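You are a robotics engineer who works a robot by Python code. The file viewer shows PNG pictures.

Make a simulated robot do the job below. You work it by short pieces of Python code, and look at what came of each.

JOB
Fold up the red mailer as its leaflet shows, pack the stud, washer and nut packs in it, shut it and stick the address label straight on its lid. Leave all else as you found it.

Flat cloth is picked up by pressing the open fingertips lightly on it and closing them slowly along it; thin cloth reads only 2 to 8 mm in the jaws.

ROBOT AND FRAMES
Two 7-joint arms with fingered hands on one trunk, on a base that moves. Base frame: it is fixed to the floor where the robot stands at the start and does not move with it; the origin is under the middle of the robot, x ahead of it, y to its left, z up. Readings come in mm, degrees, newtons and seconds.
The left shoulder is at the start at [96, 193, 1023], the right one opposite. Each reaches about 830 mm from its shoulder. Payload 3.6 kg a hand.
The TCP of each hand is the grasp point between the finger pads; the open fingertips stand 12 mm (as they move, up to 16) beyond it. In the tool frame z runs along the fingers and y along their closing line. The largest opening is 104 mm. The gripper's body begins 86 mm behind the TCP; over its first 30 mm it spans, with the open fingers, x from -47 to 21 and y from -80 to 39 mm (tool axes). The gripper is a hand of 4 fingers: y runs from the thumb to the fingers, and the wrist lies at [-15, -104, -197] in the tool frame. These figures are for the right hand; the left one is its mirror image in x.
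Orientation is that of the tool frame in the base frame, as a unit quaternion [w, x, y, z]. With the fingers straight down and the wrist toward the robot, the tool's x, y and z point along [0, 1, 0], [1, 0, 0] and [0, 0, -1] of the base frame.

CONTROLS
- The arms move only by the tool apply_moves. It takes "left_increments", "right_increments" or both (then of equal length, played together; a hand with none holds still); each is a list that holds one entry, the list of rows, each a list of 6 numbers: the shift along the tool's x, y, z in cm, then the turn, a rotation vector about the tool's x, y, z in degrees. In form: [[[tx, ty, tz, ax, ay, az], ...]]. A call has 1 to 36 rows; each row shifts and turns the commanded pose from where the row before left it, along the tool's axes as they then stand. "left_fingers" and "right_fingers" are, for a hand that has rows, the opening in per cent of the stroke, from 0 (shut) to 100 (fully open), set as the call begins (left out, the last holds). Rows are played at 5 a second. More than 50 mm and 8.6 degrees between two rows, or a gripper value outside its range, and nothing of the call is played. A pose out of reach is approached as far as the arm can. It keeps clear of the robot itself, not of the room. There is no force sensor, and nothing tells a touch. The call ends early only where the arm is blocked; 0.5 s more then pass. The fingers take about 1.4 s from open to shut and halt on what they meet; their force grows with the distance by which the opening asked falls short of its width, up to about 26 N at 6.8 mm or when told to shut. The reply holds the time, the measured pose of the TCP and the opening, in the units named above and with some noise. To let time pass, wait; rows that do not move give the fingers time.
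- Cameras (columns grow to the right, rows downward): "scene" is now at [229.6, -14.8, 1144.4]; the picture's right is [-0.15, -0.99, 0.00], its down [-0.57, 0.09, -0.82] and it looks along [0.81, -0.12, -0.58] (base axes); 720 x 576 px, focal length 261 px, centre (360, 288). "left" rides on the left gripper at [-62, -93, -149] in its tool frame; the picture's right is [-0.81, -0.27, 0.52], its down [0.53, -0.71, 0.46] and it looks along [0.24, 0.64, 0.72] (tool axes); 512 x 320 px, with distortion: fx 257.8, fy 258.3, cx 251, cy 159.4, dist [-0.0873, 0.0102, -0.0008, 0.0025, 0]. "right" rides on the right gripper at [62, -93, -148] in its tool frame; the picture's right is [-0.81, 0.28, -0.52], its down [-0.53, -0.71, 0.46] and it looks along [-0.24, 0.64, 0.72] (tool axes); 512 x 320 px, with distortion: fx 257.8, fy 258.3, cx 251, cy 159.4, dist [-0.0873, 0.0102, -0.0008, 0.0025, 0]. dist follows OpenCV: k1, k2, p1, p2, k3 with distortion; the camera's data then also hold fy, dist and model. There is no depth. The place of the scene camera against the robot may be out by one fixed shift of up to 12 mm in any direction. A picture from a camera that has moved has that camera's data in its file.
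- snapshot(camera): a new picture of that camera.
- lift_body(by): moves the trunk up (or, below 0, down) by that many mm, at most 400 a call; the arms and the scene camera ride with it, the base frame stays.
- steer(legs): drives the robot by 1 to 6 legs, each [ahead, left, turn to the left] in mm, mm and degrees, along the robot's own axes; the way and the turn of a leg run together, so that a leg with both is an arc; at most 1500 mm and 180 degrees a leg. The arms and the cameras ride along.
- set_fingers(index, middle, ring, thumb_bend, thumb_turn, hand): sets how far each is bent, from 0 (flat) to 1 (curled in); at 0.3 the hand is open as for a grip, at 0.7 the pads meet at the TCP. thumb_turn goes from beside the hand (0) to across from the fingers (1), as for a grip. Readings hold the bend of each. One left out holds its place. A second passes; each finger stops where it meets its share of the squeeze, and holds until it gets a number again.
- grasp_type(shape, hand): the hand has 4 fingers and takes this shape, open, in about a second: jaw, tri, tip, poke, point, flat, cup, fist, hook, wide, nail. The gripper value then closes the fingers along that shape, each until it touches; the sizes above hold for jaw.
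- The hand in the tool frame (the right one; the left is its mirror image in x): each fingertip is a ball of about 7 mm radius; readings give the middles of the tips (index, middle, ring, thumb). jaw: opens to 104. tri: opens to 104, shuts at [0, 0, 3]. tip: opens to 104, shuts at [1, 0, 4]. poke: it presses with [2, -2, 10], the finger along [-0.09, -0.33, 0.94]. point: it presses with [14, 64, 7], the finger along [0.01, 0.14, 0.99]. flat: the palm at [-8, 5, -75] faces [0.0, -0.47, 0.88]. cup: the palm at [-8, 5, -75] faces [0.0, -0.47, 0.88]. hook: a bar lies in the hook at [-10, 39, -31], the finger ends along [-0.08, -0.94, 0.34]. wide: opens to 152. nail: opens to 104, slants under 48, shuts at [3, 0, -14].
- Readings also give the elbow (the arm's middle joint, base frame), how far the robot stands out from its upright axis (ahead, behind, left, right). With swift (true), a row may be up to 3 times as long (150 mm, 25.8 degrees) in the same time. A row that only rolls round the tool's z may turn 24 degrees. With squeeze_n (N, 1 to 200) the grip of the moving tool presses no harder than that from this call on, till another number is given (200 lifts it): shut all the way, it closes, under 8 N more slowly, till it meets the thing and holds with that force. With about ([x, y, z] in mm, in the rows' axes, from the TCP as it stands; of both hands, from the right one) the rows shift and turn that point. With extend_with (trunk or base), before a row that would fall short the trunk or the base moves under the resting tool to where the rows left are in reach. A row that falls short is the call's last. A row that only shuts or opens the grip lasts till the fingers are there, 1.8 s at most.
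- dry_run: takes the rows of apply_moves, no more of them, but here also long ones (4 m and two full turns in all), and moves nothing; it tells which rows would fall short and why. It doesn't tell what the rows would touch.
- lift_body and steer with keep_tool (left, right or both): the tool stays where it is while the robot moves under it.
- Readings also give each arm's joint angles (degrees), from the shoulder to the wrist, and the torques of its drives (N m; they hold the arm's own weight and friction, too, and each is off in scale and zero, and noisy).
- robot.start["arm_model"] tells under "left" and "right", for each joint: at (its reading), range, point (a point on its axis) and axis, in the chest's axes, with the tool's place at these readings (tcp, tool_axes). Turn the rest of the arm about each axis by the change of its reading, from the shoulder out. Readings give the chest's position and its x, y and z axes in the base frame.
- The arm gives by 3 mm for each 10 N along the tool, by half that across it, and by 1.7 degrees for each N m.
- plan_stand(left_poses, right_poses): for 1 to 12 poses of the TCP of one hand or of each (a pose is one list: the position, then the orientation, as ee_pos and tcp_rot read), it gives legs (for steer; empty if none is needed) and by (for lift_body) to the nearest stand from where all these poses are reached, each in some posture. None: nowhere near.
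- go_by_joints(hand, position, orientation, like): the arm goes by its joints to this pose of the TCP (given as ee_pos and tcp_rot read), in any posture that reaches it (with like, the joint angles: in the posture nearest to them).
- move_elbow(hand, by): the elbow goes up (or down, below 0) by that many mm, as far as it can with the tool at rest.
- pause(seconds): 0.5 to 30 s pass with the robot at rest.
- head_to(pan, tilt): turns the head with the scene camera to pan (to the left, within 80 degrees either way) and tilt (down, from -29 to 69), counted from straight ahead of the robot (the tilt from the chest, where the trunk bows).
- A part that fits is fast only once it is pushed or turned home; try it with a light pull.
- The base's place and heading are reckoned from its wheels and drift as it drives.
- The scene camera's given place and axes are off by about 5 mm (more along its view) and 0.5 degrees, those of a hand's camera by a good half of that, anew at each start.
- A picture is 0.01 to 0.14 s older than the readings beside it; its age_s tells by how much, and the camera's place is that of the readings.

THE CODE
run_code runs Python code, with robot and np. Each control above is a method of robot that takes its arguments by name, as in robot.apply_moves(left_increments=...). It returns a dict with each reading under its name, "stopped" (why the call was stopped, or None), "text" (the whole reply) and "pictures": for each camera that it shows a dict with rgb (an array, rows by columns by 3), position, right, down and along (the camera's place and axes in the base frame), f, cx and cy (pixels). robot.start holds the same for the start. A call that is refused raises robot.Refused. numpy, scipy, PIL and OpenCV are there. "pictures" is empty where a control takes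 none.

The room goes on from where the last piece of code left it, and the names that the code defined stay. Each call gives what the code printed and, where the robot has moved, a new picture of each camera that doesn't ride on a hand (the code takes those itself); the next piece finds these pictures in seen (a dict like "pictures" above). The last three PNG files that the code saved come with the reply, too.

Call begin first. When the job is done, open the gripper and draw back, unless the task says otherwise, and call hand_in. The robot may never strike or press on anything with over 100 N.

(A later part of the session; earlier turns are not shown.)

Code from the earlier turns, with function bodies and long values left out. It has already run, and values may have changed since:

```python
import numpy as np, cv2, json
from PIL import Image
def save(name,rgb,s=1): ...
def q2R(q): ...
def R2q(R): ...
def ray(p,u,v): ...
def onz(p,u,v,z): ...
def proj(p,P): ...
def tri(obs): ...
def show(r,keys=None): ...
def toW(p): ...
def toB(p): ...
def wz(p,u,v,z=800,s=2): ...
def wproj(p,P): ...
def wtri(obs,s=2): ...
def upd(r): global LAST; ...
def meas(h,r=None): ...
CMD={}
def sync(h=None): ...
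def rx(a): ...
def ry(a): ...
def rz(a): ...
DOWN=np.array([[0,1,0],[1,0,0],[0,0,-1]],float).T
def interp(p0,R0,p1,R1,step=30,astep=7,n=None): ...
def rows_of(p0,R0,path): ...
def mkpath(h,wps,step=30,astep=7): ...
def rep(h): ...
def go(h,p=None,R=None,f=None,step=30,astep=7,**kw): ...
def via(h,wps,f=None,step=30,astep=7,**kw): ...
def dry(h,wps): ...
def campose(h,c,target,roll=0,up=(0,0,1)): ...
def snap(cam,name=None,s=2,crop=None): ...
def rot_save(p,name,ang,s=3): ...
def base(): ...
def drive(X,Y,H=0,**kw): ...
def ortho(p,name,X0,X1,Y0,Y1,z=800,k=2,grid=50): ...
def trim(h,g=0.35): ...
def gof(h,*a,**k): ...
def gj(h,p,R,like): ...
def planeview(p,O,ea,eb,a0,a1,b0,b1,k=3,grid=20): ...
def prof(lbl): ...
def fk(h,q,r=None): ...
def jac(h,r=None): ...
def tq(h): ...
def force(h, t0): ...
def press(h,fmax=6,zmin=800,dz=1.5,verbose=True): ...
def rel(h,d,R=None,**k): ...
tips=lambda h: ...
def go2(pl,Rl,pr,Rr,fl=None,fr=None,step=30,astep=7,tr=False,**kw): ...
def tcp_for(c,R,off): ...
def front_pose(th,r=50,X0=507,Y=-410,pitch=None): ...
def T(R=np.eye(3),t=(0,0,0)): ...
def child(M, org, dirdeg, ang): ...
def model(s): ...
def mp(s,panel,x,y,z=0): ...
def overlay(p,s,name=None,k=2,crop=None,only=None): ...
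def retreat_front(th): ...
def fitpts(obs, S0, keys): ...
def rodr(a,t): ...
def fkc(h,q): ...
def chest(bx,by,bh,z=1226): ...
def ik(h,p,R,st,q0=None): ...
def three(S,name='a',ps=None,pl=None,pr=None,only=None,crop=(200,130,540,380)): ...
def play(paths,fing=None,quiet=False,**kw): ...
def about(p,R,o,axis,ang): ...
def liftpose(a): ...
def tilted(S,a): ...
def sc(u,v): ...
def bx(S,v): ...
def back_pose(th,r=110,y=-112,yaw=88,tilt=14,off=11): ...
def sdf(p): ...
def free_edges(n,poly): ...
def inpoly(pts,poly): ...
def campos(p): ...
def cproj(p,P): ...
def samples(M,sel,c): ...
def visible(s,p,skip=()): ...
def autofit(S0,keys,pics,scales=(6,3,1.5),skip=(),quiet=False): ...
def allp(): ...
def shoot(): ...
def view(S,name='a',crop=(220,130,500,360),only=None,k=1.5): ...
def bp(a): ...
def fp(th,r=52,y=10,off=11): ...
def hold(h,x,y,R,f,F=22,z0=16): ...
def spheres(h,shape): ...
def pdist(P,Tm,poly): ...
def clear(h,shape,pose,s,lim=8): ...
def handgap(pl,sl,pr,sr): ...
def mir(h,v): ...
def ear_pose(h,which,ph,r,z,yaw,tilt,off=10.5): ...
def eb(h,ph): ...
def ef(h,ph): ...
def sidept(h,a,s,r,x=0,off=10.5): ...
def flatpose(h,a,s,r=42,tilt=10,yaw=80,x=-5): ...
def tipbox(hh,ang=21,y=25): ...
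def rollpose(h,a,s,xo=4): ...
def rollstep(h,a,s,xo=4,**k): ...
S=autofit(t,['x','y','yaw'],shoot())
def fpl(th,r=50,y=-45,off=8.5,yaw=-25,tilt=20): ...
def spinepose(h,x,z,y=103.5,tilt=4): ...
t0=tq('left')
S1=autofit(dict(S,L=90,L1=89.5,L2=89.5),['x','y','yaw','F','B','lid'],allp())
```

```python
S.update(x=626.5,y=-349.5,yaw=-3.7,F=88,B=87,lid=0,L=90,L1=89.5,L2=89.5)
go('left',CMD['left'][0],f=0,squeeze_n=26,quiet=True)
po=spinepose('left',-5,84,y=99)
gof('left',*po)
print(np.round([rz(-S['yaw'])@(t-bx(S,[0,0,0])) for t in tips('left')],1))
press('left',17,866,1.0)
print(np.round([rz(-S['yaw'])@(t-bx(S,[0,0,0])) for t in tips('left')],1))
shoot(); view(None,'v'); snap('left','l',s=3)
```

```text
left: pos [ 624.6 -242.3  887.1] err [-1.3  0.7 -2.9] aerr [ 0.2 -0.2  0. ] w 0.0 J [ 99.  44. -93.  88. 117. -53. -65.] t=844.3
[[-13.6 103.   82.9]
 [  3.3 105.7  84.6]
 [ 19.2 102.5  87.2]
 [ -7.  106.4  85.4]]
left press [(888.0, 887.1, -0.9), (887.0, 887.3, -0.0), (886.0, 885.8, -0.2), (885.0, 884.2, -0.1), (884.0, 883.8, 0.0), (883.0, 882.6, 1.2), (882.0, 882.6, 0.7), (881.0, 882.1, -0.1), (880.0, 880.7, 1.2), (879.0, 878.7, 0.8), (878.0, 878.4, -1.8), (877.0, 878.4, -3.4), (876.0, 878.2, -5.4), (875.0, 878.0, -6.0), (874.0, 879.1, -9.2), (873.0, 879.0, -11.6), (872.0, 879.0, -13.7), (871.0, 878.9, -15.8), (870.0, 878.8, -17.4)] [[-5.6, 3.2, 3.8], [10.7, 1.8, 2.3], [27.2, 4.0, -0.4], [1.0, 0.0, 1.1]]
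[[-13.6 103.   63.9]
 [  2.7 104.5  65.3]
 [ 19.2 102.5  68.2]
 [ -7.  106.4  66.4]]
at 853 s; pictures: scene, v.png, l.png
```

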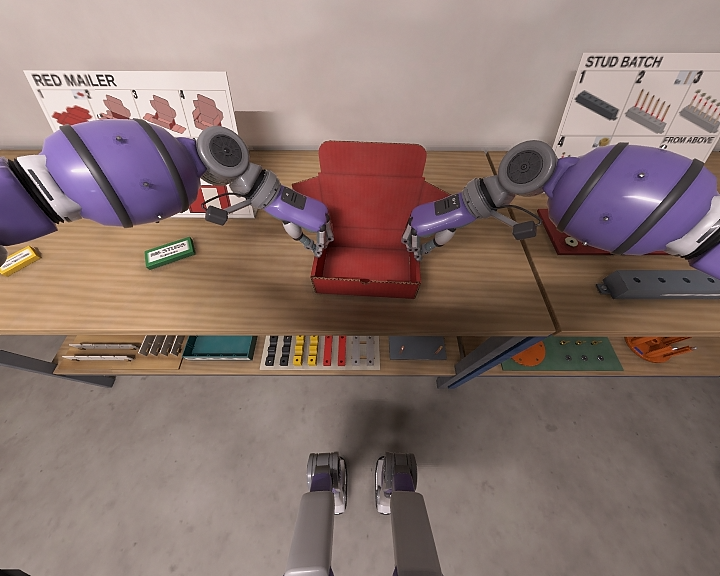

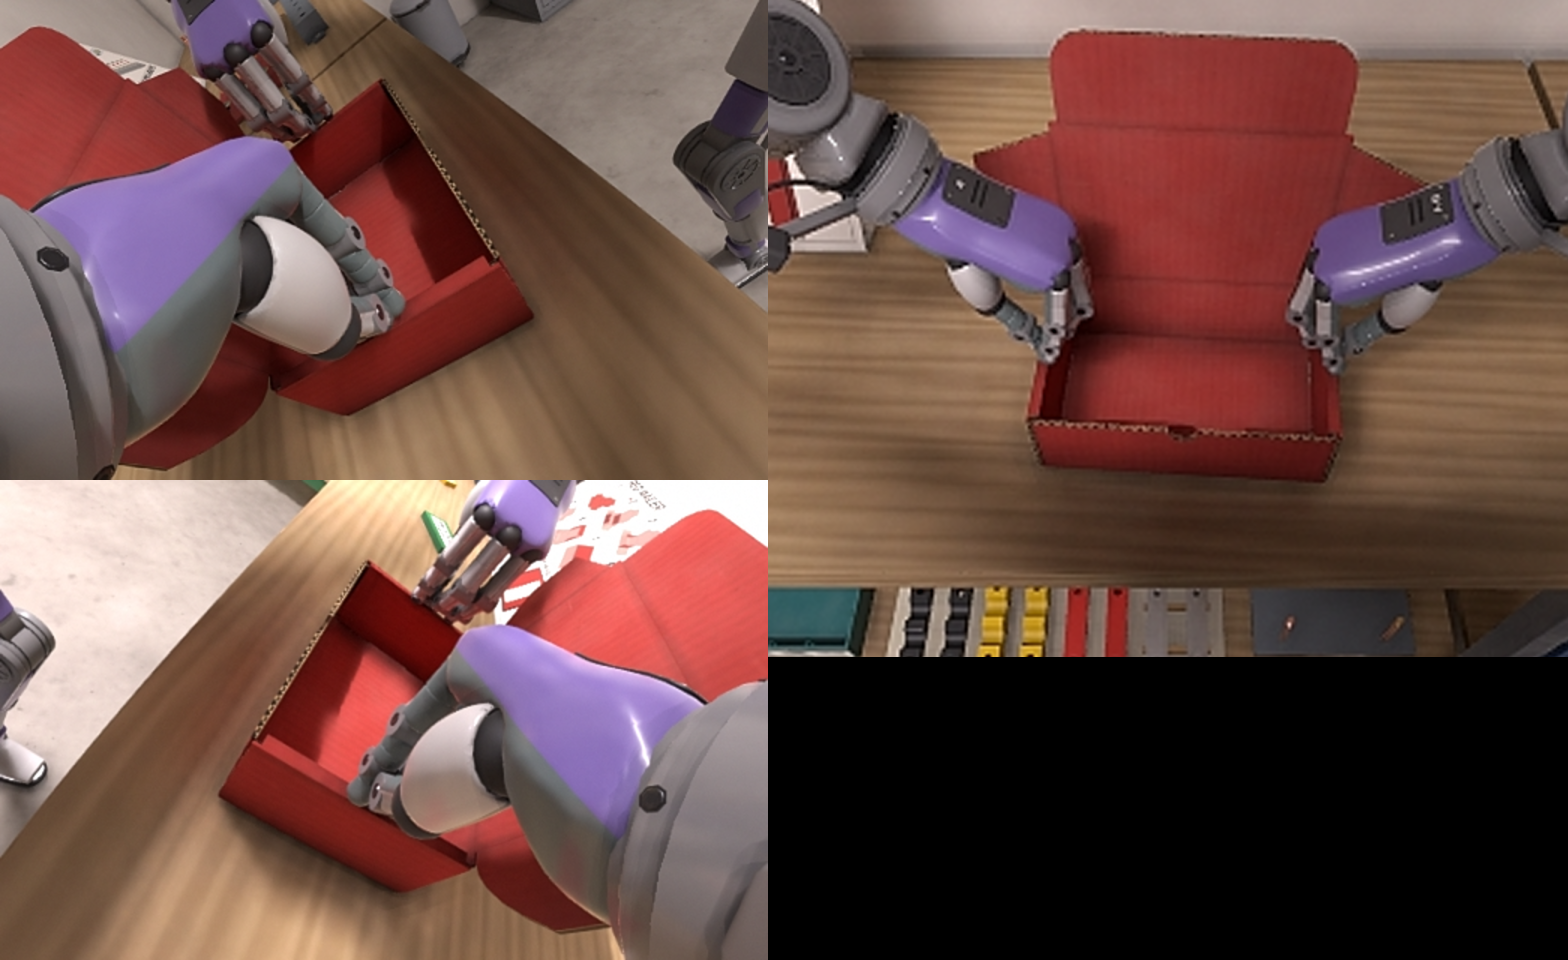

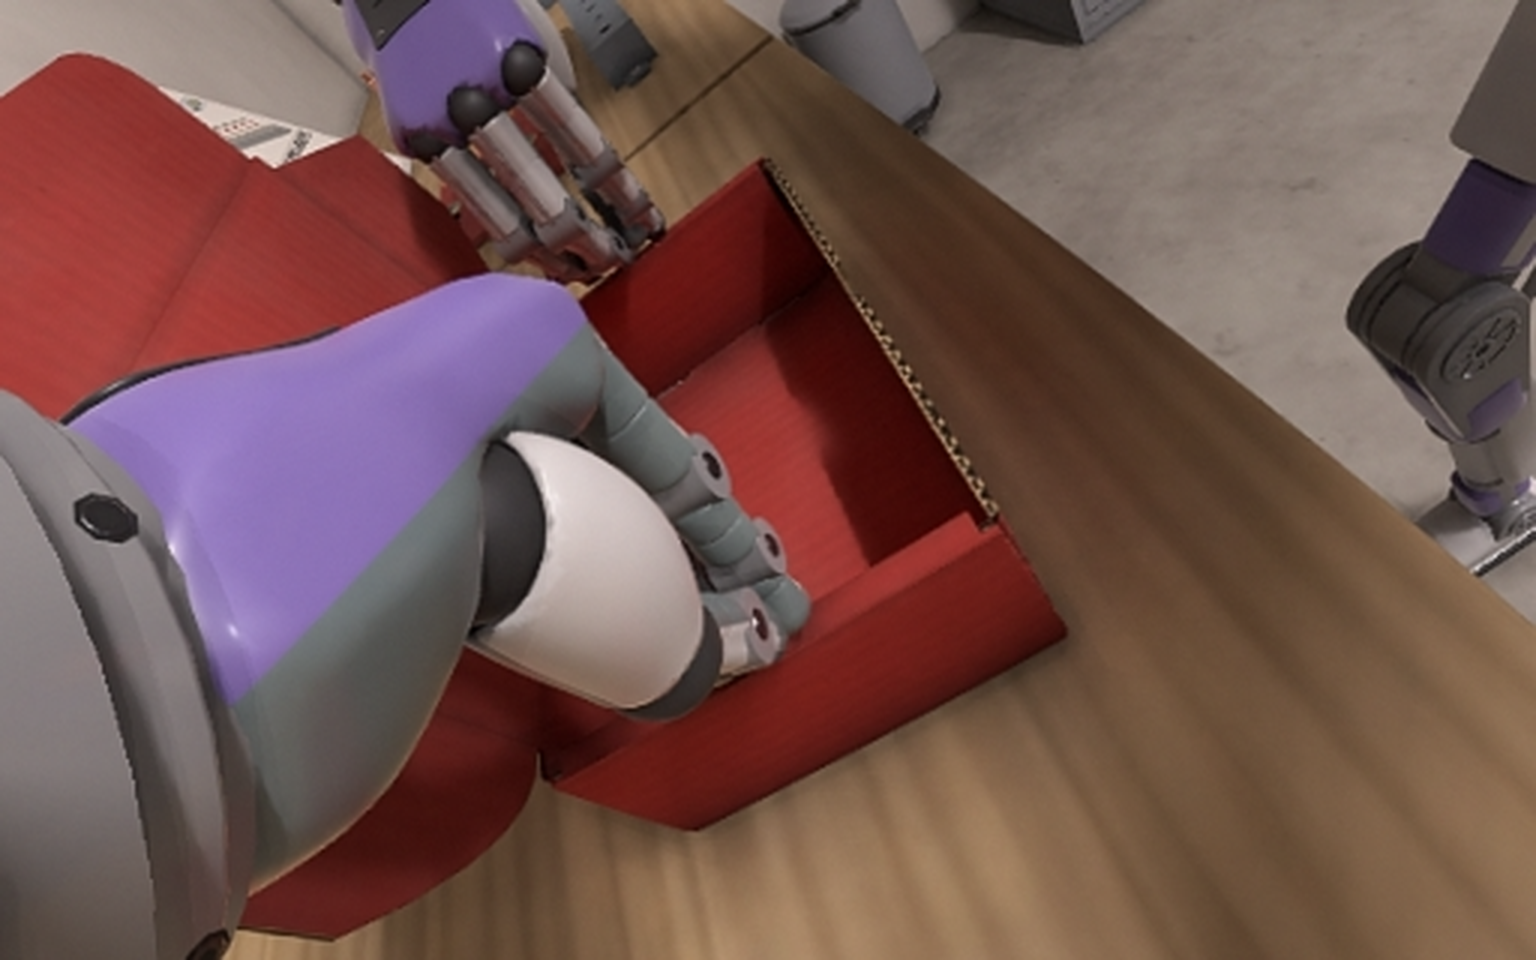

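```python
go2(CMD['left'][0]+[0,0,25],CMD['left'][1],CMD['right'][0]+[0,0,25],CMD['right'][1])
go2(CMD['left'][0]+[-50,110,40],CMD['left'][1],CMD['right'][0]+[-50,-110,40],CMD['right'][1])
shoot(); S1=autofit(S,['x','y','yaw','F','B','lid'],allp()); view(S1,'v')
snap('scene','s',s=6,crop=(270,210,450,320))
```

```text
left: pos [ 625.2 -242.5  895.2] err [-0.2  0.2  0.2] aerr [ 0.1 -0.   0.2] w 0.0 J [ 99.  45. -92.  89. 116. -54. -64.] t=854.1
right: pos [ 610.7 -456.5  896.3] err [-0.8 -3.4  1.3] aerr [-0.1 -0.2 -0. ] w 0.0 J [ 87.  51. -77.  97. 104. -55. -52.] t=854.1
left: pos [ 577.2 -133.4  936.2] err [ 1.7 -0.7  1.2] aerr [ 0.  -0.1  0. ] w 0.0 J [ 99.  65. -88. 100. 121. -62. -71.] t=855.7
right: pos [ 559.6 -565.7  932.5] err [-1.9 -2.7 -2.5] aerr [-0.1 -0.2 -0. ] w 0.0 J [ 83.  71. -70. 105. 114. -61. -64.] t=855.7
{'x': 625.0, 'y': -350.5, 'yaw': -3.5, 'F': 92.5, 'B': 80.6, 'lid': 8.0} inliers 353 / 1006
at 856 s; pictures: scene, v.png, s.png
```

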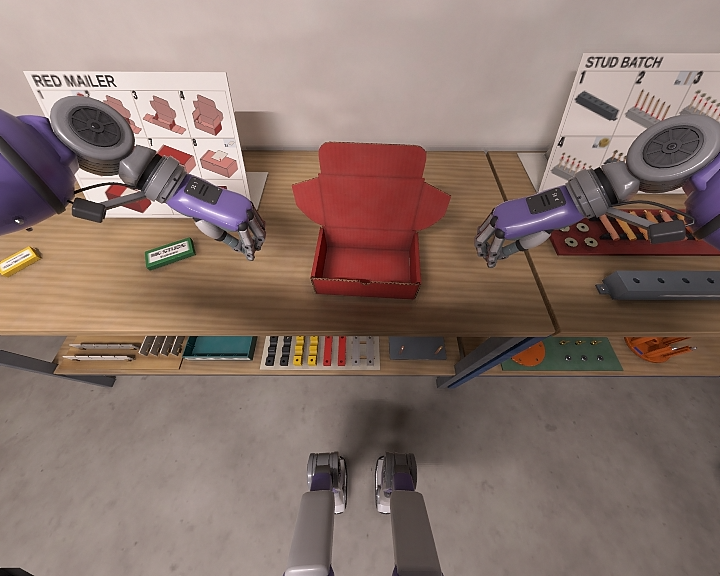

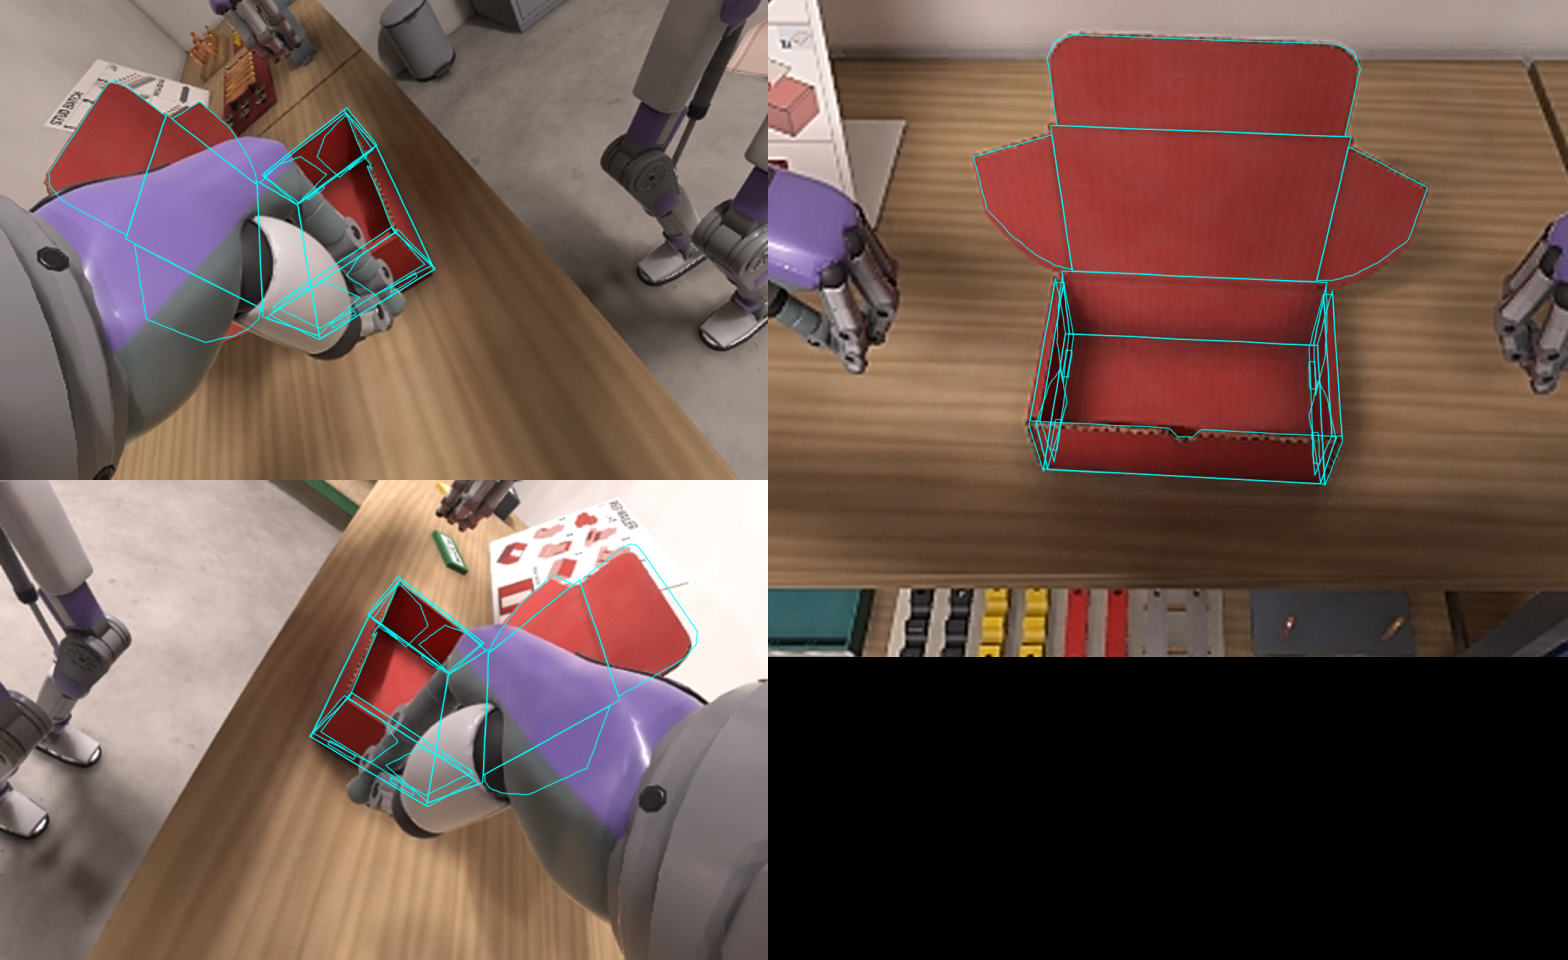

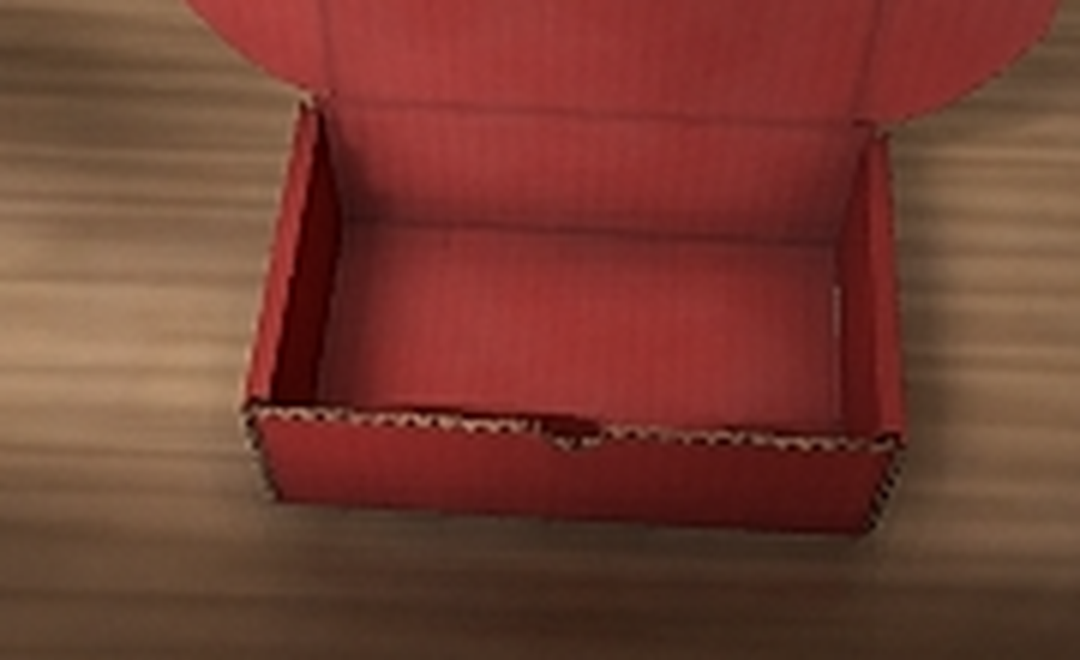

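```python
S.update(x=626,y=-350,yaw=-3.5,F=88,B=86,lid=2)
print(toW(np.array(LAST['left_elbow'])),toW(np.array(LAST['right_elbow'])),base())
P0=snap('scene','s0',s=2)
drive(140,270,0)
print(base())
P1=snap('scene','s1',s=2)
```

```text
[ 354.5  124.3 1177.9] [ 311.3 -817.6 1160.7] (np.float64(140.23123431467872), np.float64(-338.1895931612646), -0.3999999999999986)
base [133.6 290.5  -1. ] None [510.0, 260.0, 527.0, 548.0]
(np.float64(133.61931519395577), np.float64(290.5328356779975), -1.0)
at 862 s; pictures: scene, s0.png, s1.png
```

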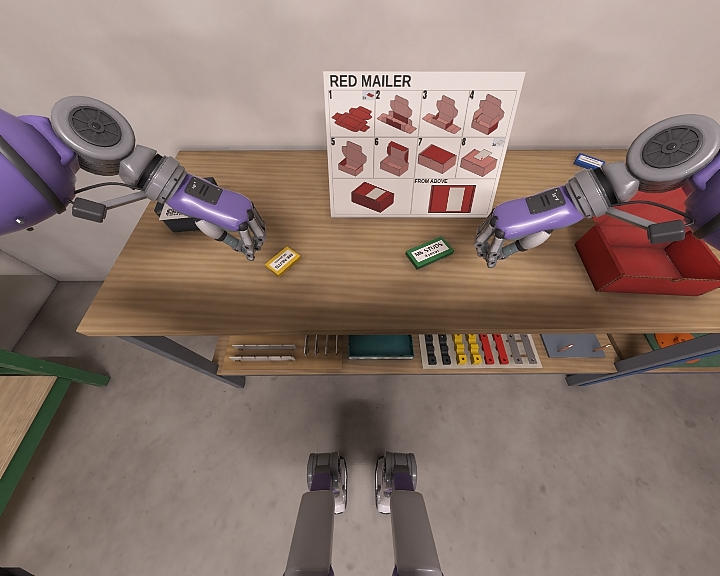

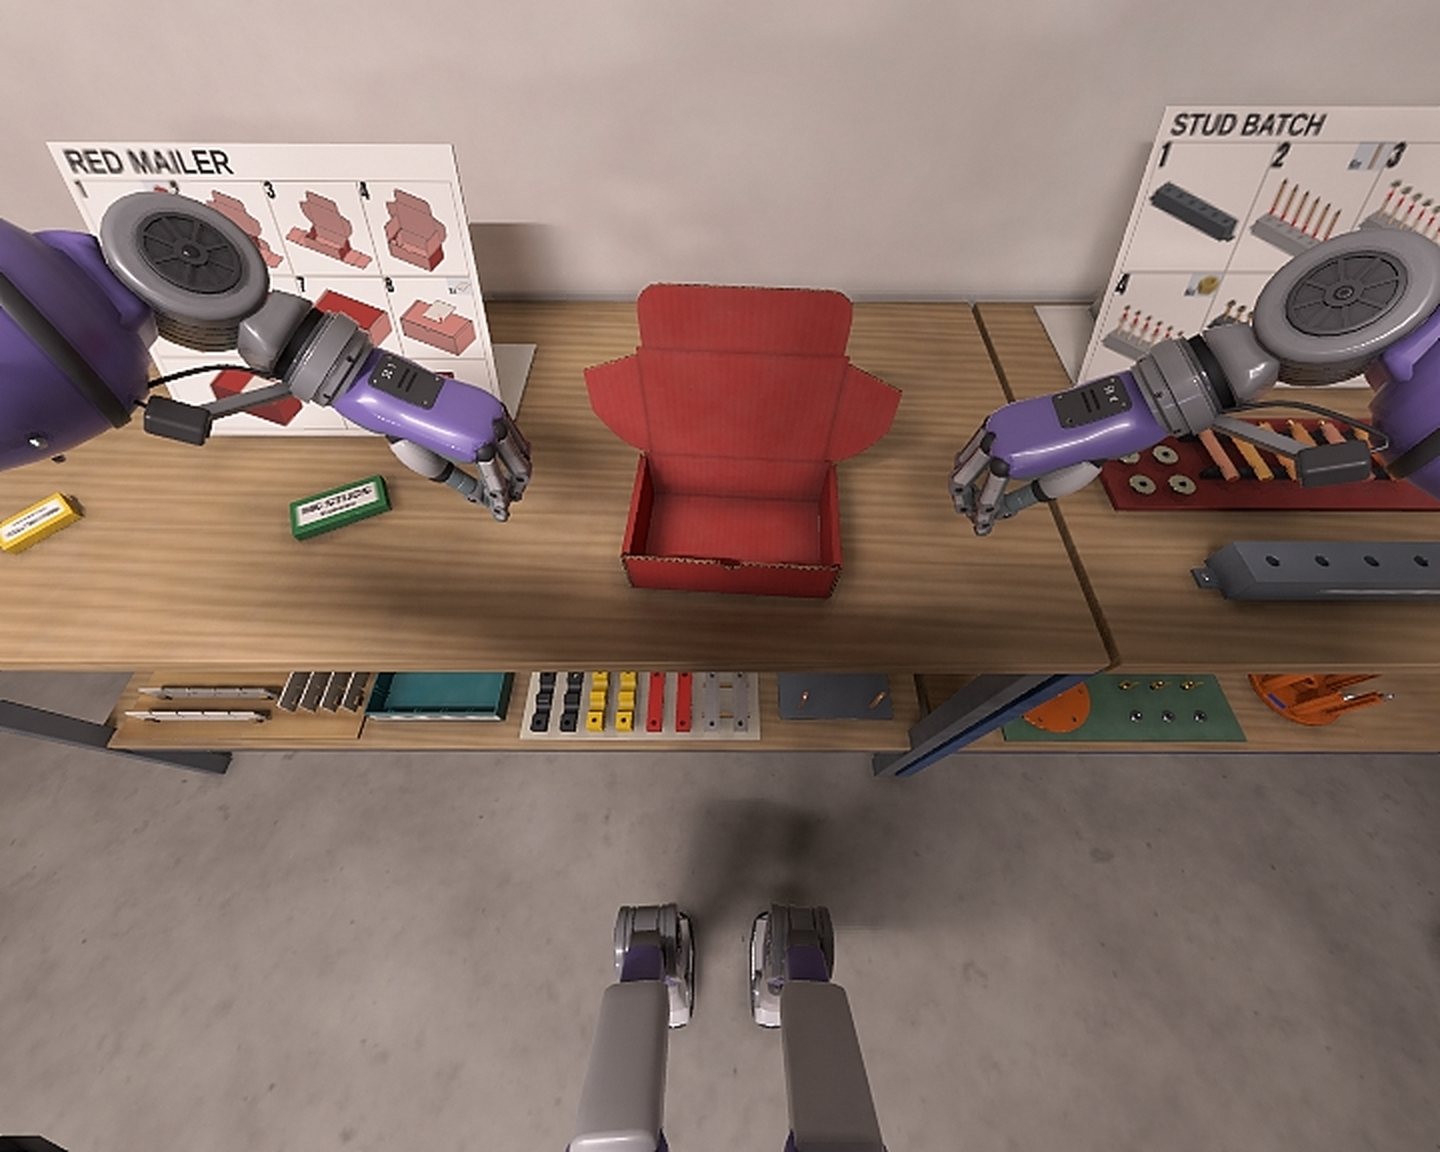

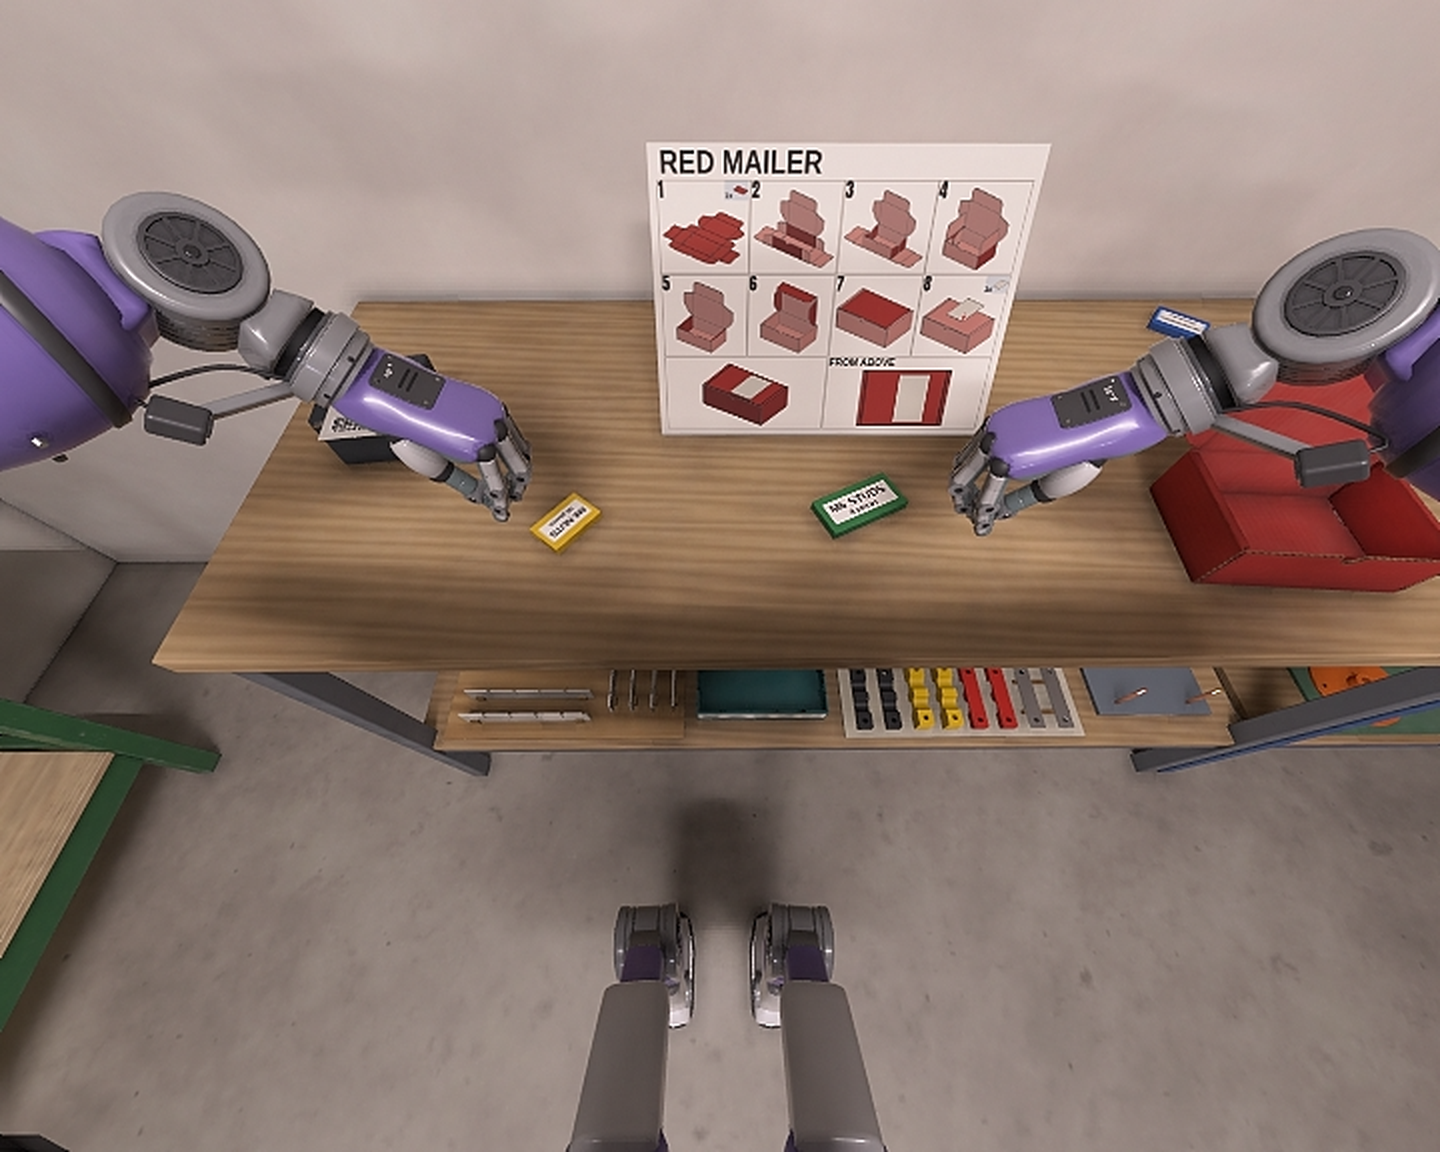

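```python
a=ortho(P1,None,580,740,30,230,z=816,k=4,grid=20); b=ortho(P0,None,580,740,30,230,z=816,k=4,grid=20)
Image.fromarray(np.hstack([a,b])).save('o1.png')
a=ortho(P1,None,570,730,400,600,z=816,k=4,grid=20); b=ortho(P0,None,570,730,400,600,z=816,k=4,grid=20)
Image.fromarray(np.hstack([a,b])).save('o2.png')
a=ortho(P1,'o3',930,1090,-520,-320,z=816,k=4,grid=20)
```

```text
at 862 s; pictures: o1.png, o2.png, o3.png
```

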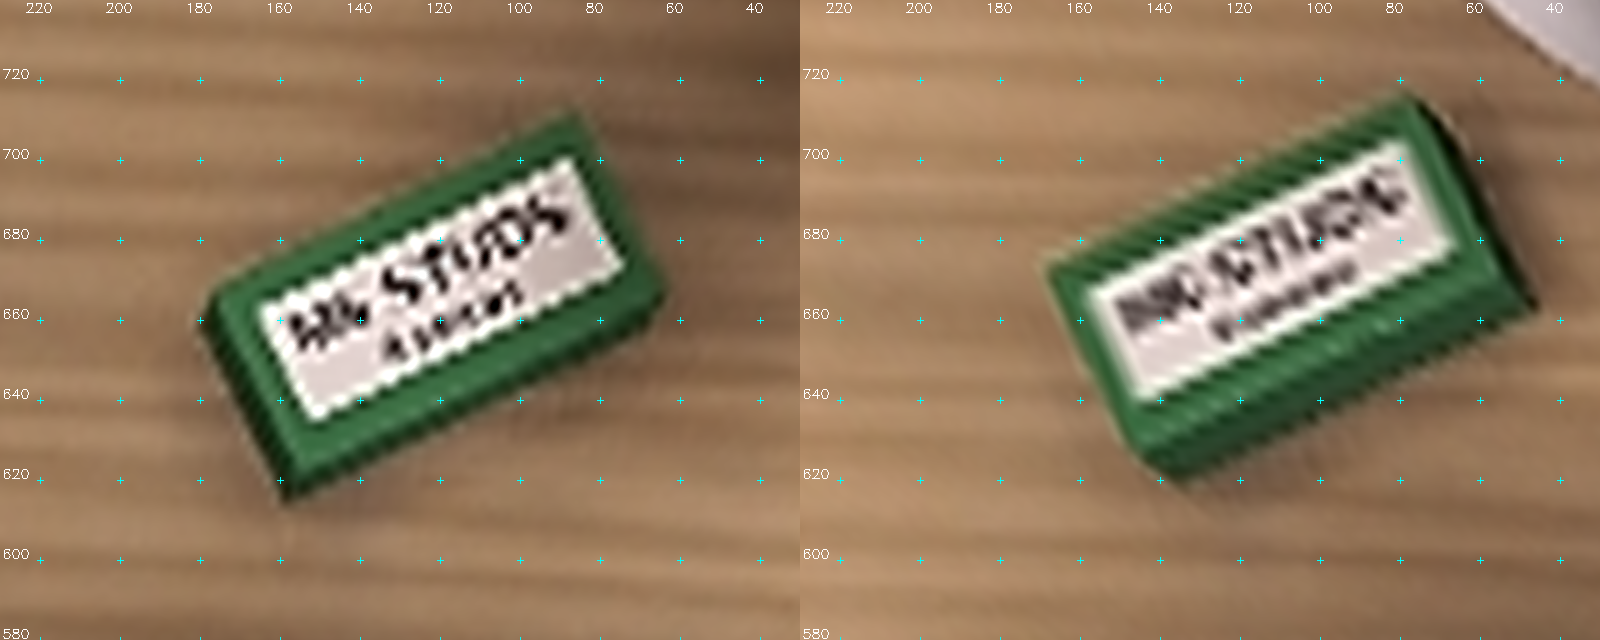

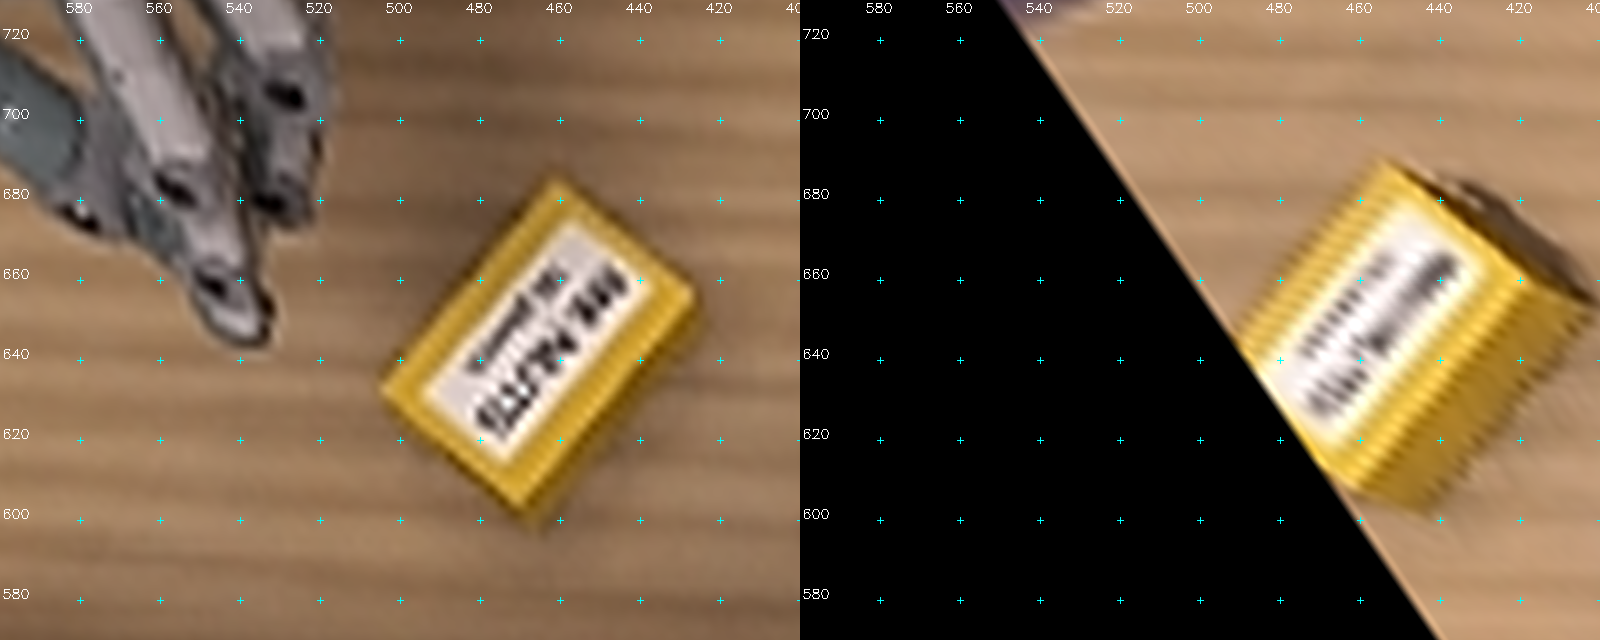

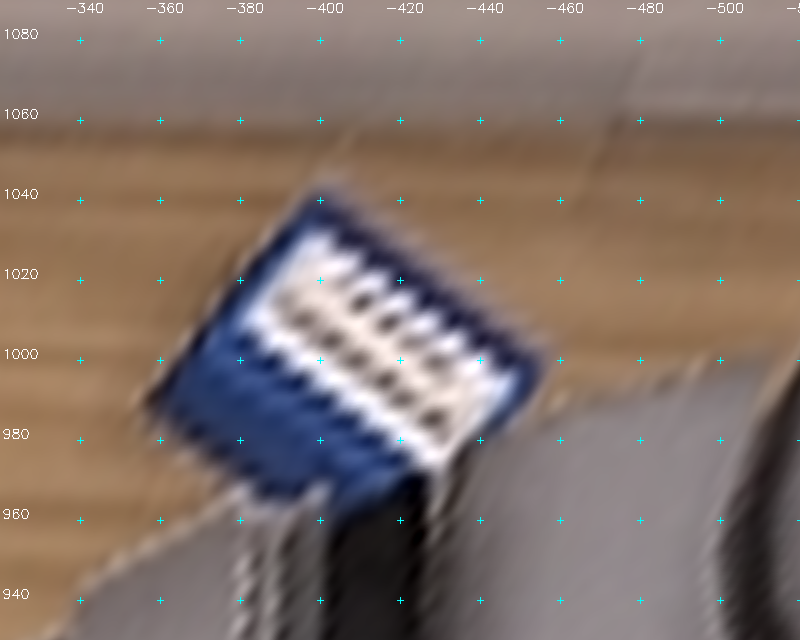

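```python
for hh,w in (('right',52),('right',62),('left',50),('left',60)):
    sy=-1 if hh=='right' else 1
    for y in (-55,-45,-35,-25,0,35,45,55):
        R=rz(S['yaw']-sy*90)@DOWN; p=bx(S,[3,y,12.5])
        print(hh,w,y,clear(hh,w/1.04,(p,R),S,6))
C,Rr,N=spheres('right',50)
for n in ('m','t'):
    print([(nn,tuple(np.round(c).astype(int).tolist()),round(float(r))) for c,r,nn in zip(C,Rr,N) if nn[0]==n])
```

```text
right 52 -55 {'floor': 'm3:1', 'FR': 't2:0', 'BR': 't2:-5', 'DR': 'wrist:5', 'R': 't2:-2', 'R1': 't1:-8', 'R2': 't1:-11', 'table': 'm3:4'}
right 52 -45 {'floor': 'm3:1', 'FR': 't2:3', 'BR': 't2:2', 'DR': 'wrist:6', 'R1': 't1:1', 'R2': 't2:-3', 'table': 'm3:4'}
right 52 -35 {'floor': 'm3:1', 'table': 'm3:4'}
right 52 -25 {'floor': 'm3:1', 'table': 'm3:4'}
right 52 0 {'floor': 'm3:1', 'table': 'm3:4'}
right 52 35 {'floor': 'm3:1', 'BL': 'm1:5', 'L2': 'm1:1', 'table': 'm3:4'}
right 52 45 {'floor': 'm3:1', 'FL': 'i1:5', 'BL': 'm1:-5', 'L': 'm1:2', 'L1': 'm1:3', 'L2': 'm1:-8', 'table': 'm3:4'}
right 52 55 {'floor': 'm3:1', 'FL': 'i1:-5', 'BL': 'r1:-8', 'L': 'm1:-8', 'L1': 'm1:-7', 'L2': 'm1:-8', 'table': 'm3:4'}
right 62 -55 {'floor': 'm3:1', 'FR': 't3:0', 'BR': 't3:-5', 'DR': 'wrist:5', 'R': 't2:-6', 'R1': 't1:-9', 'R2': 't1:-11', 'table': 'm3:4'}
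right 62 -45 {'floor': 'm3:1', 'FR': 't2:1', 'BR': 't2:-2', 'DR': 'wrist:6', 'R': 't2:4', 'R1': 't1:-1', 'R2': 't2:-7', 'table': 'm3:4'}
right 62 -35 {'floor': 'm3:1', 'R2': 't2:3', 'table': 'm3:4'}
right 62 -25 {'floor': 'm3:1', 'table': 'm3:4'}
right 62 0 {'floor': 'm3:1', 'table': 'm3:4'}
right 62 35 {'floor': 'm3:1', 'BL': 'm1:1', 'L2': 'm1:-2', 'table': 'm3:4'}
right 62 45 {'floor': 'm3:1', 'FL': 'i1:3', 'BL': 'm1:-8', 'L': 'm1:-2', 'L1': 'm1:1', 'L2': 'm2:-8', 'table': 'm3:4'}
right 62 55 {'floor': 'm3:1', 'FL': 'i1:-7', 'BL': 'r1:-8', 'L': 'm2:-8', 'L1': 'm1:-8', 'L2': 'm1:-8', 'table': 'm3:4'}
left 50 -55 {'floor': 'm3:1', 'FR': 'i1:-4', 'BR': 'r1:-8', 'R': 'm1:-8', 'R1': 'm1:-7', 'R2': 'm1:-8', 'table': 'm3:4'}
left 50 -45 {'floor': 'm3:1', 'BR': 'm1:-4', 'R': 'm1:2', 'R1': 'm1:3', 'R2': 'm1:-8', 'table': 'm3:4'}
left 50 -35 {'floor': 'm3:1', 'R2': 'm1:2', 'table': 'm3:4'}
left 50 -25 {'floor': 'm3:1', 'table': 'm3:4'}
left 50 0 {'floor': 'm3:1', 'table': 'm3:4'}
left 50 35 {'floor': 'm3:1', 'table': 'm3:4'}
left 50 45 {'floor': 'm3:1', 'FL': 't2:3', 'BL': 't2:2', 'L1': 't1:2', 'L2': 't2:-2', 'table': 'm3:4'}
left 50 55 {'floor': 'm3:1', 'FL': 't2:0', 'BL': 't2:-5', 'L': 't1:-2', 'L1': 't1:-8', 'L2': 't1:-11', 'table': 'm3:4'}
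left 60 -55 {'floor': 'm3:1', 'FR': 'i1:-6', 'BR': 'r2:-8', 'R': 'm1:-8', 'R1': 'm1:-8', 'R2': 'm1:-8', 'table': 'm3:4'}
left 60 -45 {'floor': 'm3:1', 'FR': 'i1:4', 'BR': 'm1:-7', 'R': 'm1:-1', 'R1': 'm1:1', 'R2': 'm2:-8', 'table': 'm3:4'}
left 60 -35 {'floor': 'm3:1', 'BR': 'm1:3', 'R2': 'm1:-1', 'table': 'm3:4'}
left 60 -25 {'floor': 'm3:1', 'table': 'm3:4'}
left 60 0 {'floor': 'm3:1', 'table': 'm3:4'}
left 60 35 {'floor': 'm3:1', 'L2': 't2:4', 'table': 'm3:4'}
left 60 45 {'floor': 'm3:1', 'FL': 't2:1', 'BL': 't2:-2', 'L': 't2:5', 'L1': 't1:-0', 'L2': 't2:-6', 'table': 'm3:4'}
left 60 55 {'floor': 'm3:1', 'FL': 't3:0', 'BL': 't3:-5', 'L': 't2:-5', 'L1': 't1:-9', 'L2': 't1:-11', 'table': 'm3:4'}
[('m1', (-10, 32, -78), 9), ('m1', (-10, 36, -70), 9), ('m1', (-10, 41, -62), 9), ('m1', (-10, 45, -53), 8), ('m1', (-10, 49, -45), 8), ('m1', (-10, 53, -37), 8), ('m2', (-10, 53, -37), 8), ('m2', (-10, 51, -28), 8), ('m2', (-11, 49, -19), 8), ('m2', (-11, 47, -11), 8), ('m3', (-11, 47, -11), 8), ('m3', (-11, 42, -6), 8), ('m3', (-11, 38, -1), 8), ('m3', (-11, 33, 4), 8)]
[('t1', (0, -38, -88), 17), ('t1', (0, -40, -79), 16), ('t1', (0, -41, -70), 14), ('t1', (0, -42, -60), 12), ('t1', (0, -44, -51), 11), ('t2', (0, -44, -51), 9), ('t2', (0, -45, -43), 9), ('t2', (0, -45, -34), 9), ('t2', (0, -46, -26), 9), ('t2', (0, -46, -17), 8), ('t3', (0, -46, -17), 8), ('t3', (0, -42, -11), 8), ('t3', (0, -38, -4), 8), ('t3', (0, -33, 3), 8)]
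at 862 s; pictures: none, as the robot has not moved
```

```python
for yaw in (49.5,-130.5):
    print(yaw,ik('left',np.array([644,465,811.]),rz(yaw)@DOWN,base()))
print(ik('right',np.array([667,121,811.]),rz(27)@DOWN,base()))
Rs=rz(27)@DOWN; cs=np.array([667.5,124,812])
ps_=tcp_for(cs,Rs,np.array([-6,0,0.]))
wps=[(np.array([620,90,910.]),rz(55)@DOWN),(ps_+[0,0,55],Rs)]
print(dry('right',wps))
via('right',wps,f=72); trim('right')
PR=snap('right','r',s=3); PS=snap('scene','s',s=4,crop=(330,170,560,330))
a=ortho(PR,None,580,740,30,230,z=812,k=4,grid=20); b=ortho(PS,None,580,740,30,230,z=812,k=4,grid=20)
Image.fromarray(np.hstack([a,b])).save('o1.png')
```

```text
49.5 (array([  67.,   34.,  -67.,   99.,   17., -101.,  105.]), 0.0)
-130.5 (array([  80.,   27.,  -60.,   49.,   93.,  -96., -114.]), 0.0)
(array([ 67.,  46., -63.,  96.,  46., -48.,  21.]), 0.0)
every row is in reach
right fingertips at the last pose, as now bent (base frame): [[514.0, 441.0, 864.0], [531.0, 434.0, 864.0], [544.0, 425.0, 867.0], [523.0, 438.0, 867.0]]
right: pos [666.6 127.4 867.4] err [ 1.8 -1.9  0.4] aerr [ 0.1  0.1 -0.2] w 75.1 J [ 83.  52. -77. 103.  52. -49.  30.] t=864.0
at 864 s; pictures: scene, r.png, s.png, o1.png
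```

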